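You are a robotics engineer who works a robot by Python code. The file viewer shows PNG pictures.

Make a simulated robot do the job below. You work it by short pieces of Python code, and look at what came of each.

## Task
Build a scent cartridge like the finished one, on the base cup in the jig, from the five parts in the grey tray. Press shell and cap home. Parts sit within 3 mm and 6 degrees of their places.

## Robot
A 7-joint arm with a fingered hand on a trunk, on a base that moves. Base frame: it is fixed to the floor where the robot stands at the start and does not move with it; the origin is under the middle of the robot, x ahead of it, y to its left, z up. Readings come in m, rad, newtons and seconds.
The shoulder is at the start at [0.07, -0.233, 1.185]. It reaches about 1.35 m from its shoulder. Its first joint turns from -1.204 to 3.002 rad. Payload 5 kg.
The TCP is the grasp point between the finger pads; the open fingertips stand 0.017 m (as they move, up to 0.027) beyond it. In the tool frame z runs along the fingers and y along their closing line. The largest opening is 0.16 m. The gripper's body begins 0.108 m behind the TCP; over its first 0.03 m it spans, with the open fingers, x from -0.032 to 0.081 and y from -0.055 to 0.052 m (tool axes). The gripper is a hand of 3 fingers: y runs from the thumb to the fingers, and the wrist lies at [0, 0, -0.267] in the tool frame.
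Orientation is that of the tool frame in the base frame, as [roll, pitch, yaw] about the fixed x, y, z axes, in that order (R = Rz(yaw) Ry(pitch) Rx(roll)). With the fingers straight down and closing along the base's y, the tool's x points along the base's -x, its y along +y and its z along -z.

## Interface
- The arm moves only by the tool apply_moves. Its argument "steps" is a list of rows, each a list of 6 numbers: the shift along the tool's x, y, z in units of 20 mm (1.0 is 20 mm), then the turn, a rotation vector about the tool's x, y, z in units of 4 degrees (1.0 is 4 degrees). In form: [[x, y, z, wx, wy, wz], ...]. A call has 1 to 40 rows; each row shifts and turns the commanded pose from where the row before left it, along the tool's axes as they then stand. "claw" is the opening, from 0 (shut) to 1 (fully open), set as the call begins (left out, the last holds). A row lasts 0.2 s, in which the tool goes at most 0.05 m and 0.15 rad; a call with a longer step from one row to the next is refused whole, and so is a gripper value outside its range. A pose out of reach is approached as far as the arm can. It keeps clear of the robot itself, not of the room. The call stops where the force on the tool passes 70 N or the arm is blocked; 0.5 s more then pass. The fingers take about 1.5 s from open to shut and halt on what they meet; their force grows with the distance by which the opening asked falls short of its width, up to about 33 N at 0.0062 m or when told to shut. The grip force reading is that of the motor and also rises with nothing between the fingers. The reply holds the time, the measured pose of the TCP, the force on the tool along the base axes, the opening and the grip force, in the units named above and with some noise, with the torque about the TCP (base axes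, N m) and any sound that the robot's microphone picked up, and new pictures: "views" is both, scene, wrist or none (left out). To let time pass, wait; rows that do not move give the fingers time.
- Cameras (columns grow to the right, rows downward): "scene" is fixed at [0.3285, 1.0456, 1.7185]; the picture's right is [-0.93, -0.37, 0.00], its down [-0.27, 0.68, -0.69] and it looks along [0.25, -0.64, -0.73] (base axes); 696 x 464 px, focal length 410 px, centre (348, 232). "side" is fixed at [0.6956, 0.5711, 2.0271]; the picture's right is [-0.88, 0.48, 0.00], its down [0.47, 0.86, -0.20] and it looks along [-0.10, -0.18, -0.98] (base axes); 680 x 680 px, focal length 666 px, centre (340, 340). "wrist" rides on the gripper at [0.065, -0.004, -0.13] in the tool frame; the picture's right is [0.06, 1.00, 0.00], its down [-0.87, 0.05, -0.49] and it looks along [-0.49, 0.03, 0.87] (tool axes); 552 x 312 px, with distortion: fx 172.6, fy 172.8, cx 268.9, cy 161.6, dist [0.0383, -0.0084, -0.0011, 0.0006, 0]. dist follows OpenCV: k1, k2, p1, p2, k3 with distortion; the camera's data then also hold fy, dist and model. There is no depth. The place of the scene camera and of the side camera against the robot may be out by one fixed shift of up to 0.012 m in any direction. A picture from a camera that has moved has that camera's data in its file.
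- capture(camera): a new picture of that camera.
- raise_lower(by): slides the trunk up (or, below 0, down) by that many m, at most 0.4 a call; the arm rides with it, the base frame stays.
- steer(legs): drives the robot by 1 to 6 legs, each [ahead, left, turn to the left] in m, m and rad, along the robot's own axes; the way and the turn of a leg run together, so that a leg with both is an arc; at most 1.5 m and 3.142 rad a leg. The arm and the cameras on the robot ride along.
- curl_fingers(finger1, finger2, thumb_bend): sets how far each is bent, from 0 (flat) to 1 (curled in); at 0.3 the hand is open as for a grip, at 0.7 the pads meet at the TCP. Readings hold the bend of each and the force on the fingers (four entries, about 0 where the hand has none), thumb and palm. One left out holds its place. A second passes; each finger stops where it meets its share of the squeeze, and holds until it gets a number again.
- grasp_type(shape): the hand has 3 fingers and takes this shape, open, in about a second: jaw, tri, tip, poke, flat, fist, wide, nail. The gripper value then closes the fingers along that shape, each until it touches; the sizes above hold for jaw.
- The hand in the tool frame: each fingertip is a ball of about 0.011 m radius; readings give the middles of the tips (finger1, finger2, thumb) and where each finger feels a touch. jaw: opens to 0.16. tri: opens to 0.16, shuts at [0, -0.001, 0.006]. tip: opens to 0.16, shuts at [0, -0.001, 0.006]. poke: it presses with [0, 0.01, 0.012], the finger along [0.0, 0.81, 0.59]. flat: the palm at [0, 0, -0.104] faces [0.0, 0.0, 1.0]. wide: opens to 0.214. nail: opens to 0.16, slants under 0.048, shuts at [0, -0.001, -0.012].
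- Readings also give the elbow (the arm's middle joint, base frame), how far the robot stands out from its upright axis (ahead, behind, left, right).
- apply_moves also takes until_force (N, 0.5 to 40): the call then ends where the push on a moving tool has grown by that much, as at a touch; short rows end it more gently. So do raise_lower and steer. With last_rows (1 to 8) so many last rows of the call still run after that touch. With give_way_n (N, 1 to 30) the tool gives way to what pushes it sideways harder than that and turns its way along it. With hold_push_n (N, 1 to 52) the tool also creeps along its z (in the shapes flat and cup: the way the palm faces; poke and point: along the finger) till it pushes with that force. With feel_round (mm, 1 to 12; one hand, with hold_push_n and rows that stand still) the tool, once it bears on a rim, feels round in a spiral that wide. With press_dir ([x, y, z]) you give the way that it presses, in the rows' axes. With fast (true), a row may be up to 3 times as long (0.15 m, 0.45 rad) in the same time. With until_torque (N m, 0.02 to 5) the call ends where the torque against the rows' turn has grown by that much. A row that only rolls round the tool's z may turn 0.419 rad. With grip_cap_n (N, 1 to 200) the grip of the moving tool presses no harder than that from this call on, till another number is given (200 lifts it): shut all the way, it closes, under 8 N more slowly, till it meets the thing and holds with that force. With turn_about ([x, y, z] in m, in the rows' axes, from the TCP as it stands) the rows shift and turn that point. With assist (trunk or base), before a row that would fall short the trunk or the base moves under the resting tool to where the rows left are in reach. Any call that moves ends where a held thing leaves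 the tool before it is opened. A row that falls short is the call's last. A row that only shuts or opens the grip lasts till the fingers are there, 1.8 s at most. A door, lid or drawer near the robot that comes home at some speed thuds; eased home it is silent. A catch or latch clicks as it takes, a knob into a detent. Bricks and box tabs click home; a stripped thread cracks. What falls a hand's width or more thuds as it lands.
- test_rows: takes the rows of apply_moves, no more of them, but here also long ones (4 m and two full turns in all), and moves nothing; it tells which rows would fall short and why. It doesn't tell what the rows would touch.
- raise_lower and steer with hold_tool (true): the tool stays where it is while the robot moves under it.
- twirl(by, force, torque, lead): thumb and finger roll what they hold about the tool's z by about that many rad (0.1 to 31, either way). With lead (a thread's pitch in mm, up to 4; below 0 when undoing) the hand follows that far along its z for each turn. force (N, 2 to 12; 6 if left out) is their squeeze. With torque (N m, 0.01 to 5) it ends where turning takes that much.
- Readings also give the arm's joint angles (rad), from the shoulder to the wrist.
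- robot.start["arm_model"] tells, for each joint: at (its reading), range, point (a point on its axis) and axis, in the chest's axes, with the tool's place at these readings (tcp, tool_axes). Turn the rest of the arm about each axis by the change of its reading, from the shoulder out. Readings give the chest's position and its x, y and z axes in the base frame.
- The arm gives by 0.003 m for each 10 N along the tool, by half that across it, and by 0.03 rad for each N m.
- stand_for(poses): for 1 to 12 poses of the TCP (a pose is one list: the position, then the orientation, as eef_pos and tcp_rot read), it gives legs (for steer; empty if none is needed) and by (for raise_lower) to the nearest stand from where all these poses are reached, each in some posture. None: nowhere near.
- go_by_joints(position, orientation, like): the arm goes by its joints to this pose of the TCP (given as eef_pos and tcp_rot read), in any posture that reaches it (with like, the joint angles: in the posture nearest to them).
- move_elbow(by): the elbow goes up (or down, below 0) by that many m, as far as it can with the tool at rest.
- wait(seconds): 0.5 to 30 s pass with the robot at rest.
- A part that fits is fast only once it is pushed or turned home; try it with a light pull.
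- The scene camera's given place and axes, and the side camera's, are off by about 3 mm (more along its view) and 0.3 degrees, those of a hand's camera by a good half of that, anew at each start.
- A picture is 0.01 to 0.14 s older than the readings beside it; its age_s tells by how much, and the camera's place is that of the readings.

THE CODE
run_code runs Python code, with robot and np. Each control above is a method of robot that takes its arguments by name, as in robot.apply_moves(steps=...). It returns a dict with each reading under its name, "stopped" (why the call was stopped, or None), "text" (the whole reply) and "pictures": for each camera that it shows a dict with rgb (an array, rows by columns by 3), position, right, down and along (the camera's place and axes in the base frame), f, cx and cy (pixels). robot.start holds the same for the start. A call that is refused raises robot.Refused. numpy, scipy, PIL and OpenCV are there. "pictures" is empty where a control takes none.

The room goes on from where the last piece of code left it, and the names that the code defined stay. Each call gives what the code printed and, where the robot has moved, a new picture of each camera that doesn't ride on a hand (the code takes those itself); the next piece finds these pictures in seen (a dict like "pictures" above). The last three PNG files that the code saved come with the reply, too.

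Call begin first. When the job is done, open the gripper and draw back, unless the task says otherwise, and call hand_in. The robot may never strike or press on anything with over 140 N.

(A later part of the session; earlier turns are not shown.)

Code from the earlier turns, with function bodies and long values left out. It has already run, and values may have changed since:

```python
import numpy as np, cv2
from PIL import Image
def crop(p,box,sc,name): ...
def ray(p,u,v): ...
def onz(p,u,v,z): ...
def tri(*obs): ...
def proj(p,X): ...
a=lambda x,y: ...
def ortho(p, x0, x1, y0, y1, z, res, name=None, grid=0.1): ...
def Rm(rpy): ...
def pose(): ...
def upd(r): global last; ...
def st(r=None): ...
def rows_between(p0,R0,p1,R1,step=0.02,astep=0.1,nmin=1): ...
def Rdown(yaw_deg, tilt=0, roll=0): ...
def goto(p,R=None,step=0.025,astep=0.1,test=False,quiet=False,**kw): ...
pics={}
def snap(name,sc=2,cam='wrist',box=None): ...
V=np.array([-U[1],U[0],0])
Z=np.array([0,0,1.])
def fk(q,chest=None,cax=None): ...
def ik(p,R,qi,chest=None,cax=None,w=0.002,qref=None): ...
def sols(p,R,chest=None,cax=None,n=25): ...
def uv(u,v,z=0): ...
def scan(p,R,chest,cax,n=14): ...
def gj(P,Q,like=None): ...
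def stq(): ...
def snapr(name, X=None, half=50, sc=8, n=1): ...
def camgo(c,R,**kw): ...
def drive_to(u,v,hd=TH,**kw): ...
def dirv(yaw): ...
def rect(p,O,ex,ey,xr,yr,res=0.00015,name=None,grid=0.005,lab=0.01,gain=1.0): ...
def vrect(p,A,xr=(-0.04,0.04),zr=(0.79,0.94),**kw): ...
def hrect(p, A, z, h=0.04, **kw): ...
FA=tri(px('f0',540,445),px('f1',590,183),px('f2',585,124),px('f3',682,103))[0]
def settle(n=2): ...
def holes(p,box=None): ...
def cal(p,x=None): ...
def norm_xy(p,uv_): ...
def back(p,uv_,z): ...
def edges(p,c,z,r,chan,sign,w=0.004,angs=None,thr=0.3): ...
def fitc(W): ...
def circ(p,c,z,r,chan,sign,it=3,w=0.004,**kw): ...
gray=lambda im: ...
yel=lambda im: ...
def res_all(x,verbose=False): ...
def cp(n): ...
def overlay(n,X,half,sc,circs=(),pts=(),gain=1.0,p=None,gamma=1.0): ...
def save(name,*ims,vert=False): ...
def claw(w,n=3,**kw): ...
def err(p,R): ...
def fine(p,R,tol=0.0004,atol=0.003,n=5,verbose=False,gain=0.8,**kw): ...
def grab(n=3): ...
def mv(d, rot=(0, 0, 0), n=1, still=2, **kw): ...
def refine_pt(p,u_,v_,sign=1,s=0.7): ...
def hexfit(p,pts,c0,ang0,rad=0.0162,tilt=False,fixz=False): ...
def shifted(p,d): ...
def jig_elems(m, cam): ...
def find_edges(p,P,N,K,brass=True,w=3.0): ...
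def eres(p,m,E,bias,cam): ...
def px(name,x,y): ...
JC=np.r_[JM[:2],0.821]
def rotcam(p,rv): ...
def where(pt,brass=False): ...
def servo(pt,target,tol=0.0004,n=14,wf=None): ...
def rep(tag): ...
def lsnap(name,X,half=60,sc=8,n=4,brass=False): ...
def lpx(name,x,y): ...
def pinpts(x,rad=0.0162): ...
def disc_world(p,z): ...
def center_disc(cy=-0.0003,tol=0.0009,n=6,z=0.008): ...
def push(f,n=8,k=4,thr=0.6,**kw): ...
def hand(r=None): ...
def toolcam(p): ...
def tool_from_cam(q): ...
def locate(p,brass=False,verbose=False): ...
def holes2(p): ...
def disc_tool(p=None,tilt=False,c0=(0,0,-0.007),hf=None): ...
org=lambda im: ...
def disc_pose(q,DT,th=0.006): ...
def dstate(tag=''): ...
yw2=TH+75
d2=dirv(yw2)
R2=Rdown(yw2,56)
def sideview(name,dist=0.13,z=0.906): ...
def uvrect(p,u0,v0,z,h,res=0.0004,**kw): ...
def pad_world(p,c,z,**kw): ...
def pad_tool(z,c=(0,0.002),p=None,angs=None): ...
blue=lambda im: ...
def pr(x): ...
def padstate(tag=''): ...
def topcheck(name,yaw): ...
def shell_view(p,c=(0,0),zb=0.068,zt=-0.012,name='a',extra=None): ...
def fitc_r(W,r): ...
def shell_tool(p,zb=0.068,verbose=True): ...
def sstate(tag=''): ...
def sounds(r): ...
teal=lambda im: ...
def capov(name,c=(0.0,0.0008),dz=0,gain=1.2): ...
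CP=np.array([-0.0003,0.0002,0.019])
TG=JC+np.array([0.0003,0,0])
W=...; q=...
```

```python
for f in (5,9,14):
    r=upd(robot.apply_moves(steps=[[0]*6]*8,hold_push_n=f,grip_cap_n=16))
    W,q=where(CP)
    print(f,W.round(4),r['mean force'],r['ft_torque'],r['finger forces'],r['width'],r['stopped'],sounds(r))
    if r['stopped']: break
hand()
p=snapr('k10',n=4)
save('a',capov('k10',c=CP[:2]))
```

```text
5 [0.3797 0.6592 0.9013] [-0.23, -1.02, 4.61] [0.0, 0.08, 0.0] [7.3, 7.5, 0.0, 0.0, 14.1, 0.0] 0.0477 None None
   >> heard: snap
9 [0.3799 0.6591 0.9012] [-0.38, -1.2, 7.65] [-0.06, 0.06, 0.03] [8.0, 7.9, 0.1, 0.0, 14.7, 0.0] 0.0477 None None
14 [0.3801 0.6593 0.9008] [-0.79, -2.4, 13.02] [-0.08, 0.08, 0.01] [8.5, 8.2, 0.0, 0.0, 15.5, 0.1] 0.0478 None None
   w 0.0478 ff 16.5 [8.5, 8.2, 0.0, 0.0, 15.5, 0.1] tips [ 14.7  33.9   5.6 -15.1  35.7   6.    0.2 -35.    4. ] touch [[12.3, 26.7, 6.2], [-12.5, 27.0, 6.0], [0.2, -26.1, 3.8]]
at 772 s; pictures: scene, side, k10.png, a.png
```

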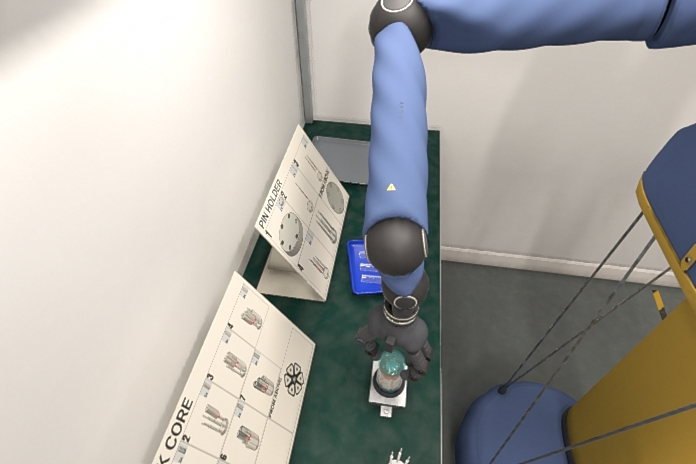

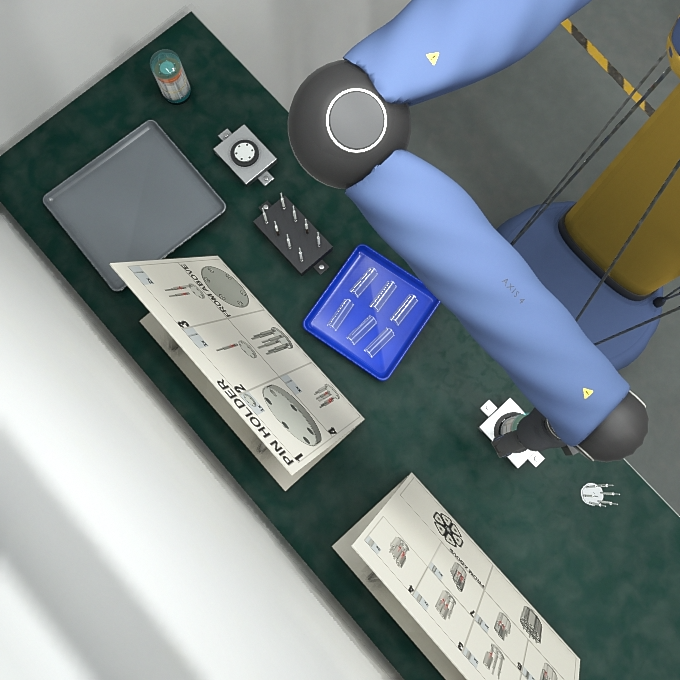

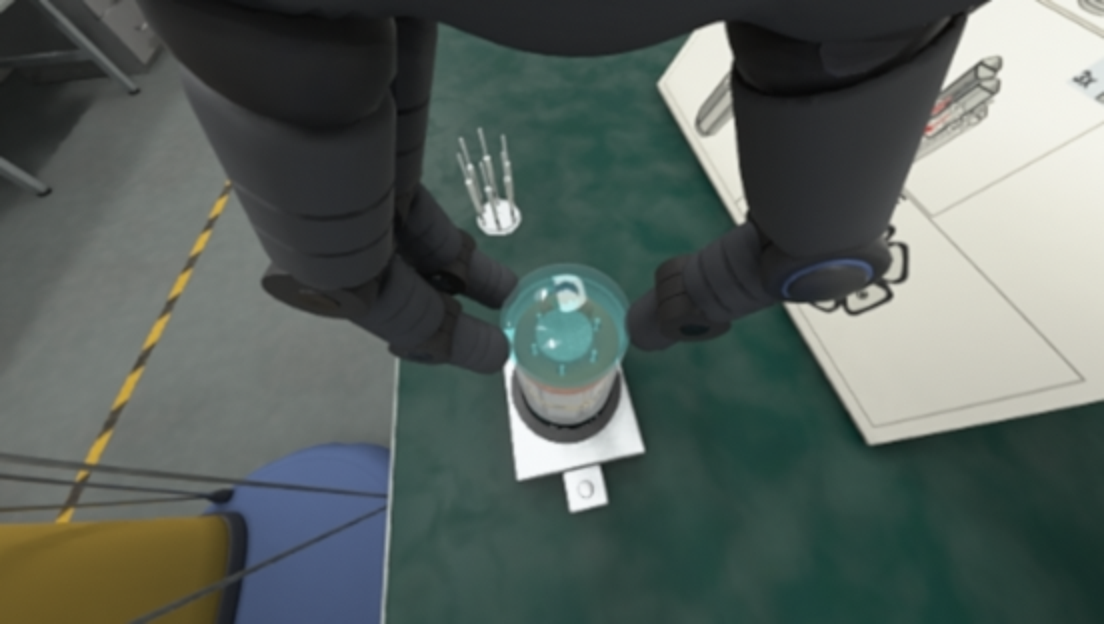

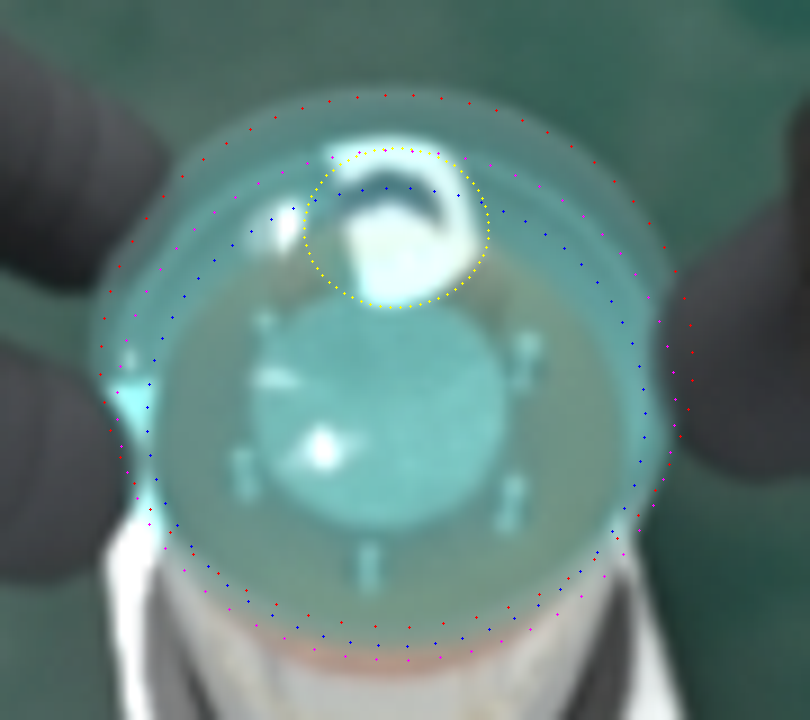

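```python
r=upd(robot.apply_moves(steps=[[0]*6]*10,hold_push_n=1.5));print(r['mean force'],sounds(r))
r=claw(0.085/0.16,n=5);hand();print(r['mean force'],sounds(r))
p=snapr('k11',n=4)
r=mv(Z*0.07,n=7,still=2,until_force=4);st();sounds(r)
p=snapr('k12',n=4)
save('a',capov('k11',c=CP[:2]),overlay('k12',JC*[1,1,0]+Z*0.89,(45,40),9,gain=1.1))
```

```text
[-0.14, -1.15, 3.11] None
   w 0.084 ff 0.1 [0.0, 0.1, 0.0, 0.1, 0.0, 0.0] tips [ 15.1  52.3   6.  -14.7  53.    6.9  -0.6 -54.4   5.5] touch []
[0.06, -0.15, 0.29] None
t 779.4 pos [0.3795 0.6591 0.9911] rot [ 3.141  0.003 -1.604] F [0.3, 0.1, -0.7] T [-0.01, 0.02, -0.04] w 0.084 ff 0.1 stop None
at 779 s; pictures: scene, side, k11.png, k12.png, a.png
```

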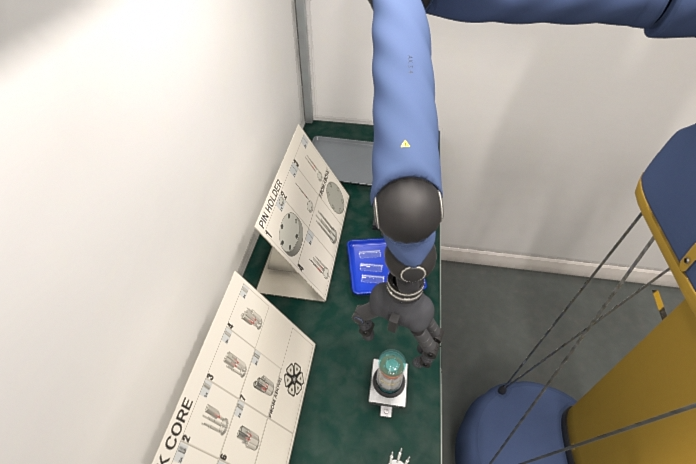

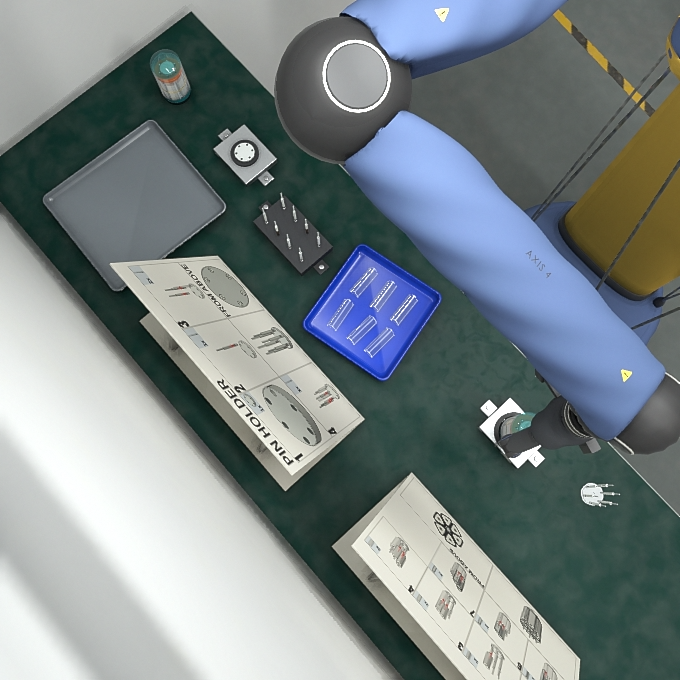

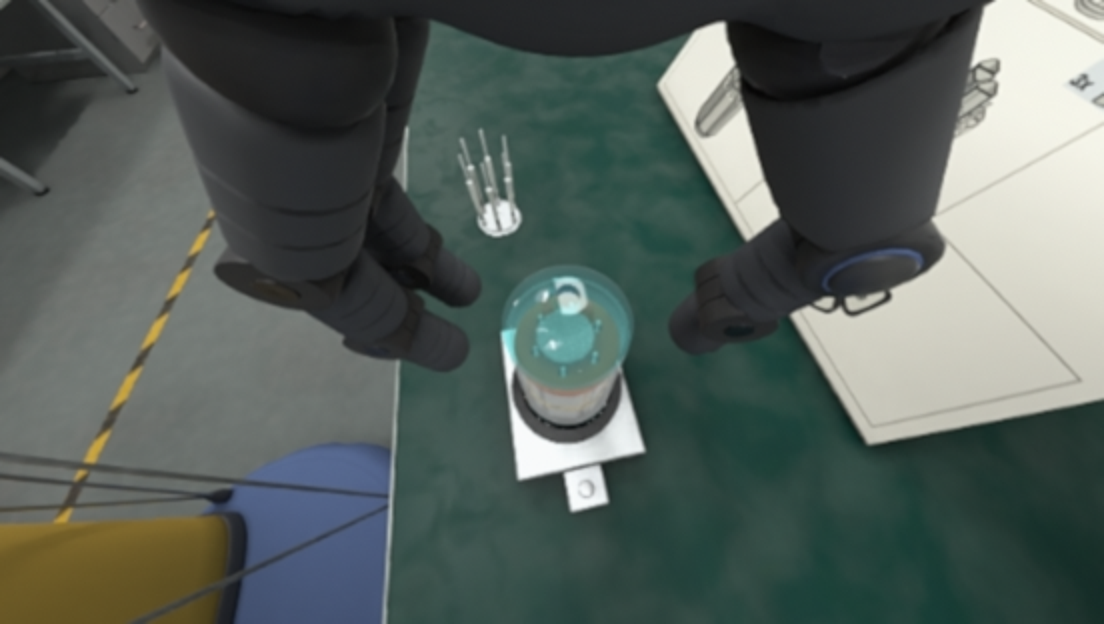

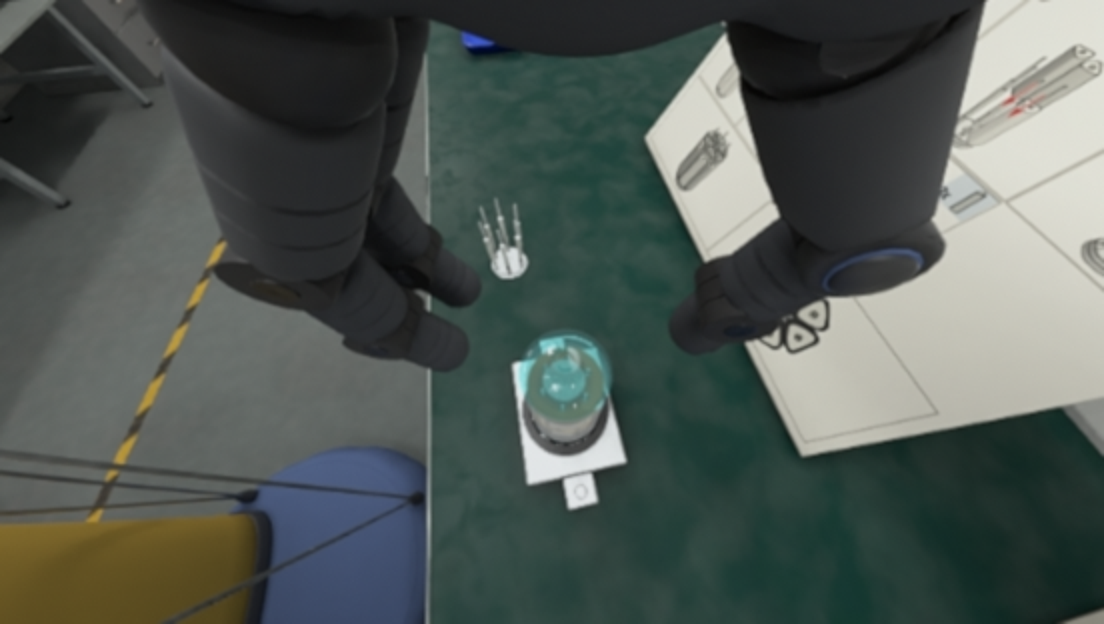

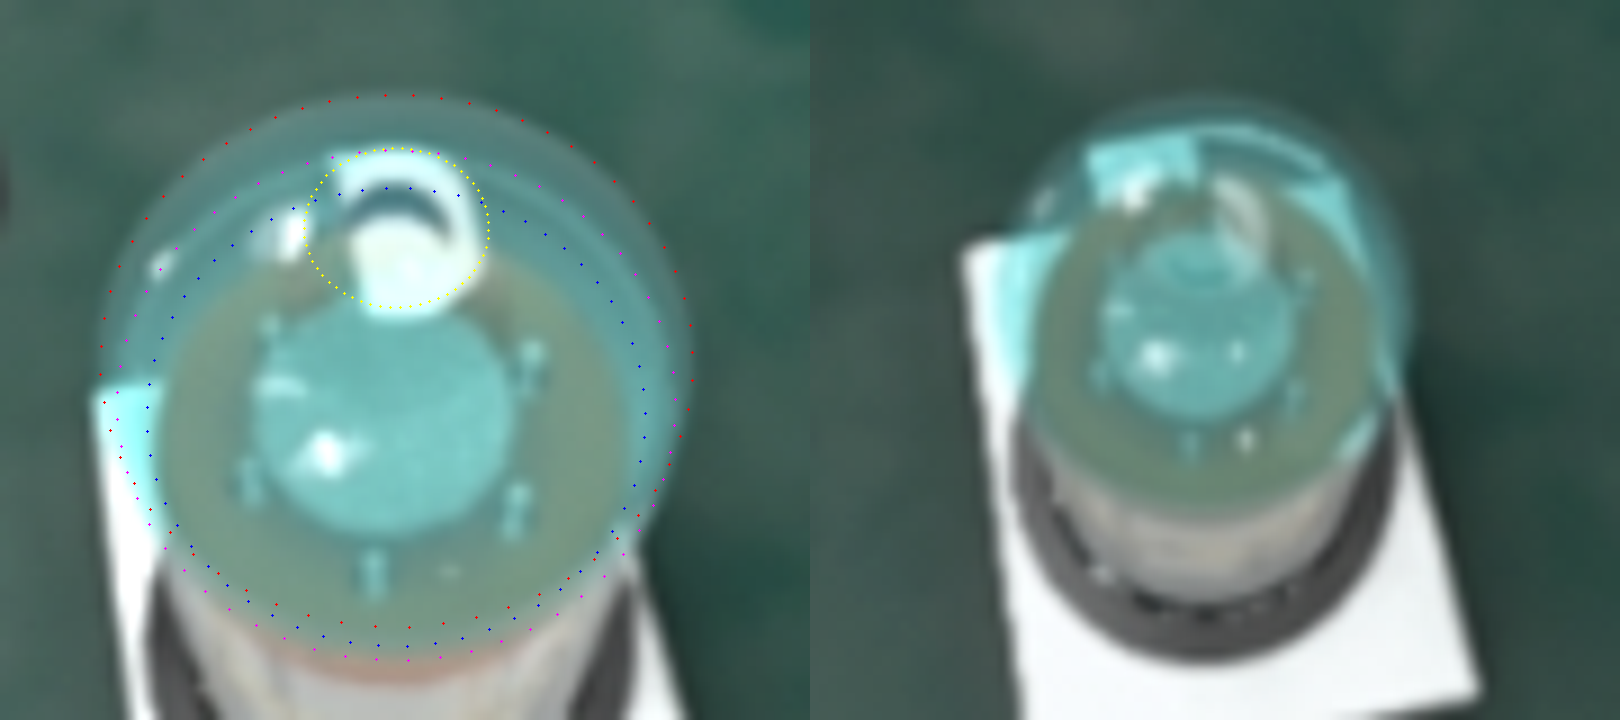

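```python
print(yw2,d2,R2)
camt=np.array([0.065,-0.004,-0.13])
for (dist,z,R_) in ((0.17,1.03,Rdown(yw2,50)),(0.18,0.95,R2),(0.15,0.906,R2),(0.13,0.906,R2)):
    C=JC*[1,1,0]-d2*dist+Z*z;P=C-R_@camt
    print(dist,z,'tcp',P.round(3),'nozzle in tool',(R_.T@(np.r_[JC[:2],0.937]-P)).round(3),'base in tool',(R_.T@(np.r_[JC[:2],0.83]-P)).round(3))
```

```text
88.1 [0.0332 0.9995 0.    ] [[-0.0185 -0.9995  0.0275]
 [-0.5589  0.0332  0.8286]
 [-0.829   0.     -0.5592]]
0.17 1.03 tcp [0.374 0.63  0.996] nozzle in tool [ 0.027 -0.004  0.06 ] base in tool [ 0.109 -0.004  0.129]
0.18 0.95 tcp [0.374 0.623 0.931] nozzle in tool [-0.025 -0.004  0.026] base in tool [ 0.064 -0.004  0.086]
0.15 0.906 tcp [0.375 0.653 0.887] nozzle in tool [-0.045 -0.004 -0.023] base in tool [ 0.044 -0.004  0.037]
0.13 0.906 tcp [0.375 0.673 0.887] nozzle in tool [-0.033 -0.004 -0.04 ] base in tool [ 0.055 -0.004  0.02 ]
at 779 s; pictures: none, as the robot has not moved
```

```python
claw(1.0,n=4);hand()
goto(np.r_[JC[:2],1.01]-V*0.03,Rdown(yw2))
camgo(JC*[1,1,0]-d2*0.17+Z*1.03,Rdown(yw2,50))
p=sideview('z1',0.135,0.906)
kw=dict(res=0.00018,grid=0.01,lab=0.01,gain=1.2)
a=vrect(p,JC,xr=(-0.045,0.045),zr=(0.806,0.951),**kw)
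b=vrect(cp('f3'),FA,xr=(-0.045,0.045),zr=(0.79,0.935),**kw)
save('a',a,b)
Image.fromarray(p['rgb']).resize((1104,624),Image.BICUBIC).rotate(180).save('b.png')
```

```text
w 0.1595 ff 0.2 [0.0, 0.0, 0.0, 0.0, 0.0, 0.0] tips [ 15.1  90.2   6.  -14.4  90.6   6.2  -0.3 -92.5   4.8] touch []
t 782.1 pos [0.3878 0.6295 1.0083] rot [-3.141  0.003 -1.604] F [0.2, 0.4, 0.9] T [0.01, -0.01, 0.03] w 0.1595 ff 0.1 stop None
t 784.4 pos [0.3725 0.6309 0.9953] rot [ 3.138  0.87  -1.612] F [-0.5, 0.3, 0.1] T [-0.02, -0.01, 0.0] w 0.1595 ff 0.0 stop None
t 788.5 pos [0.3756 0.6696 0.8876] rot [-3.135  0.98  -1.603] F [-0.6, -0.4, 0.0] T [-0.01, 0.01, 0.02] w 0.1595 ff 0.0 stop None
   q [ 0.991  0.693 -1.881  1.948 -0.038 -0.255 -0.634] elb [ 0.4  -0.11  1.27] chest [-0.05  0.45  1.53]
Traceback (most recent call last):
  File "code115", line 9, in <module>
    Image.fromarray(p['rgb']).resize((1104,624),Image.BICUBIC).rotate(180).save('b.png')
    ~~~~~~~~~~~~~~~^^^^^^^^^^
TypeError: Cannot handle this data type: (1, 1, 3), <f8
at 789 s; pictures: scene, side, a.png
```

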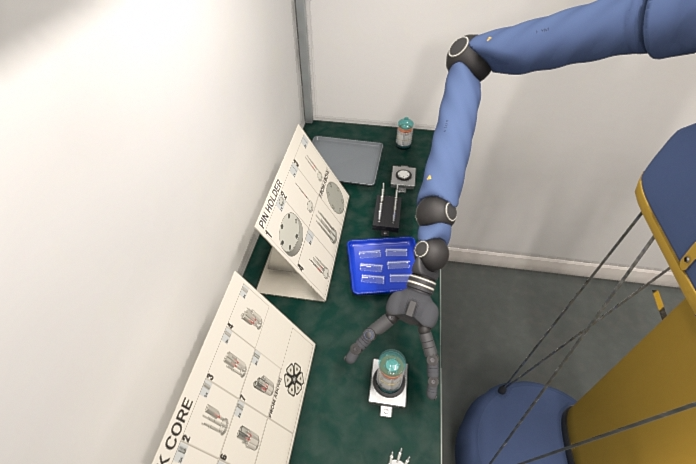

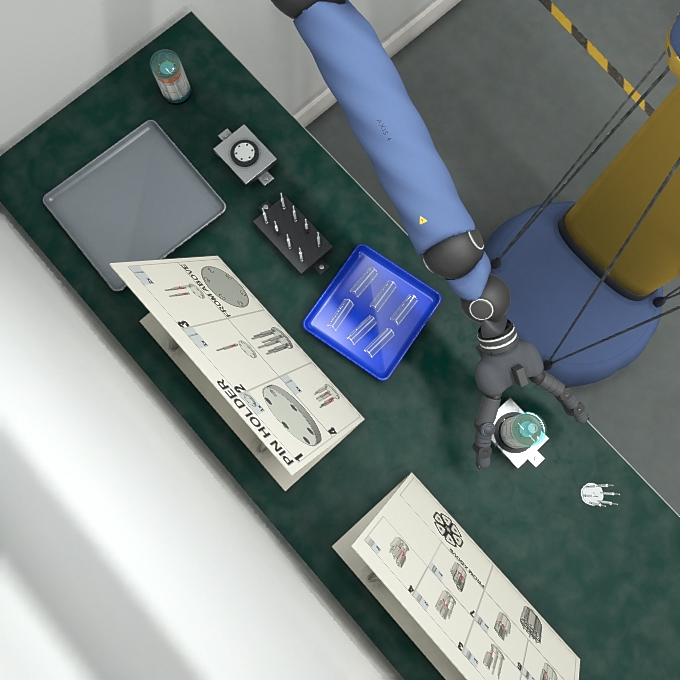

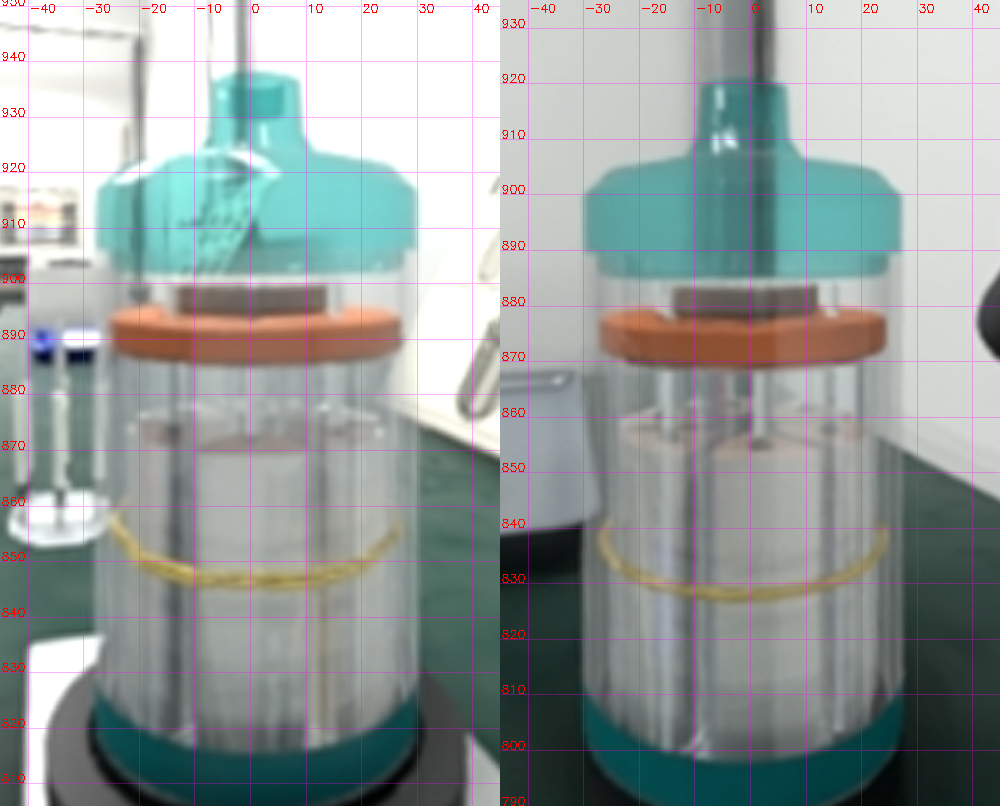

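```python
camgo(JC*[1,1,0]-d2*0.18+Z*0.95,R2)
camgo(JC*[1,1,0]-d2*0.19+Z*1.08,Rdown(yw2,45))
goto(uv(0.42,0.35,1.15),Rdown(88));r=upd(robot.wait(seconds=2));sounds(r);st();stq()
s0=robot.start['pictures'];print(s0.keys())
n=robot.capture(camera='side')['pictures']['side']
if 'side' in s0: save('a',np.asarray(s0['side']['rgb']),np.asarray(n['rgb']))
n2=robot.capture(camera='scene')['pictures']['scene']
save('b',np.asarray(s0['scene']['rgb']),np.asarray(n2['rgb']))
```

```text
t 790.1 pos [0.3709 0.6234 0.9326] rot [ 3.135  0.976 -1.606] F [0.8, 0.9, 0.6] T [0.04, 0.02, -0.03] w 0.1595 ff 0.1 stop None
t 791.6 pos [0.3747 0.6048 1.0333] rot [-3.139  0.785 -1.609] F [-0.2, 0.3, -1.1] T [-0.02, 0.0, -0.03] w 0.1595 ff 0.0 stop None
t 793.9 pos [0.331  0.4351 1.152 ] rot [-3.14   0.    -1.604] F [0.4, 0.3, -0.3] T [0.0, -0.01, -0.02] w 0.1595 ff 0.2 stop None
t 795.9 pos [0.3296 0.4349 1.1524] rot [-3.14   0.002 -1.604] F [0.2, -0.2, -0.4] T [0.01, 0.01, -0.01] w 0.1595 ff 0.0 stop None
   q [ 1.897  0.559 -1.934  2.468 -1.246  0.024  0.569] elb [ 0.49 -0.04  1.65] chest [-0.05  0.45  1.5 ]
dict_keys(['scene', 'wrist', 'side'])
at 796 s; pictures: scene, side, a.png, b.png
```

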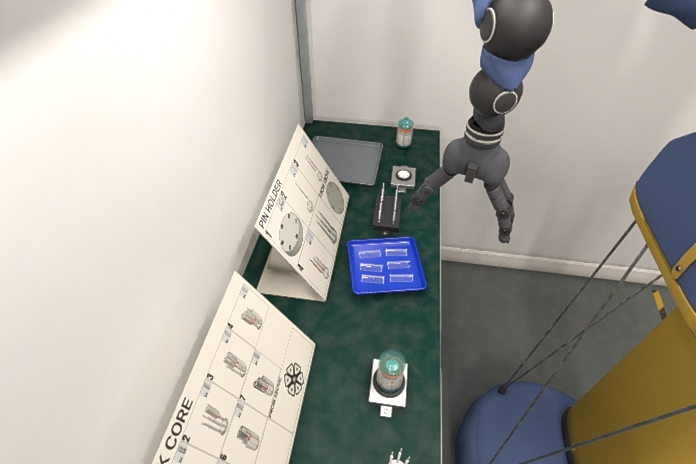

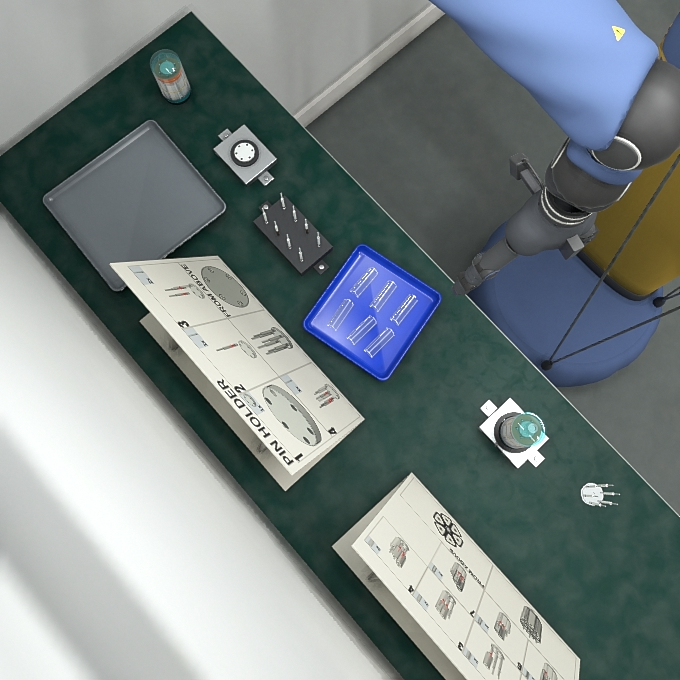

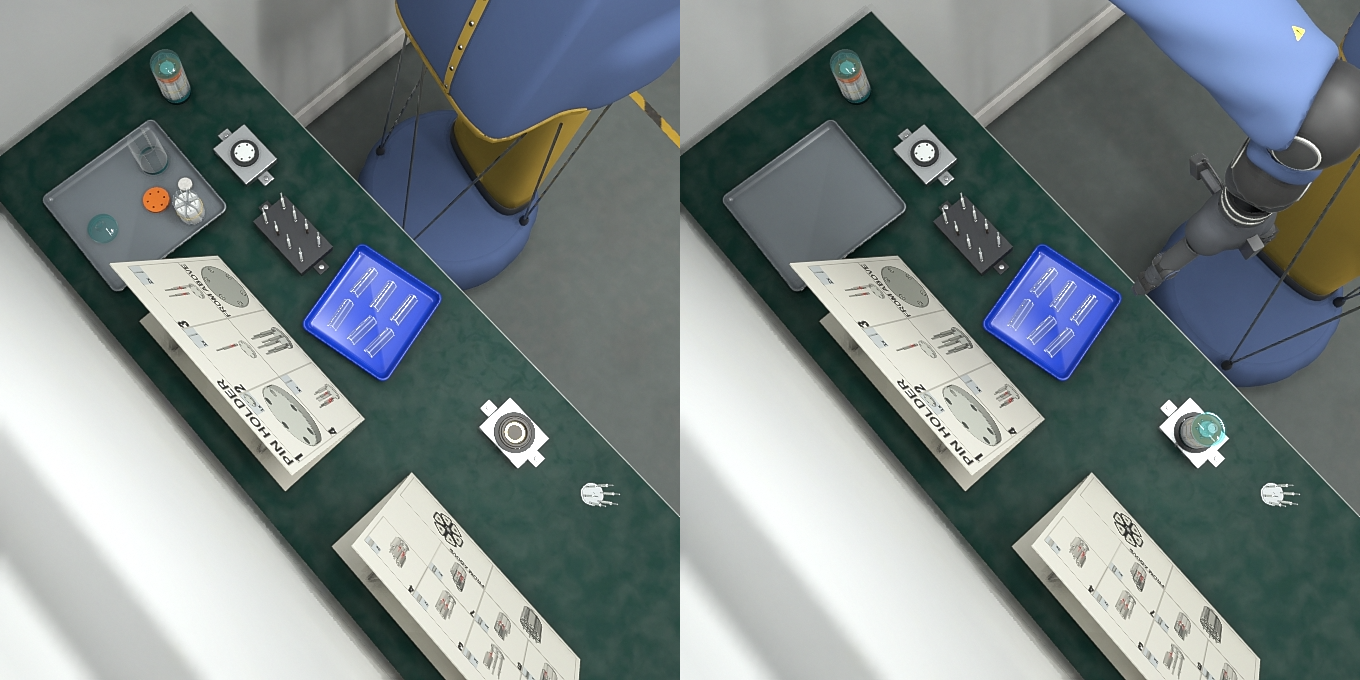

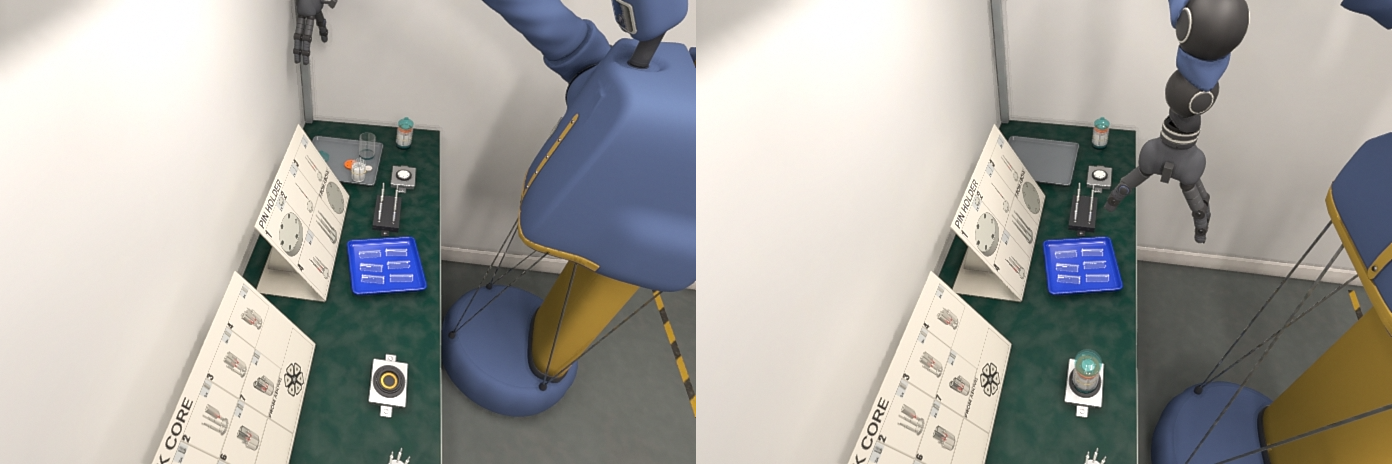

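Request:
hand_in()

```text
Handed in.
```

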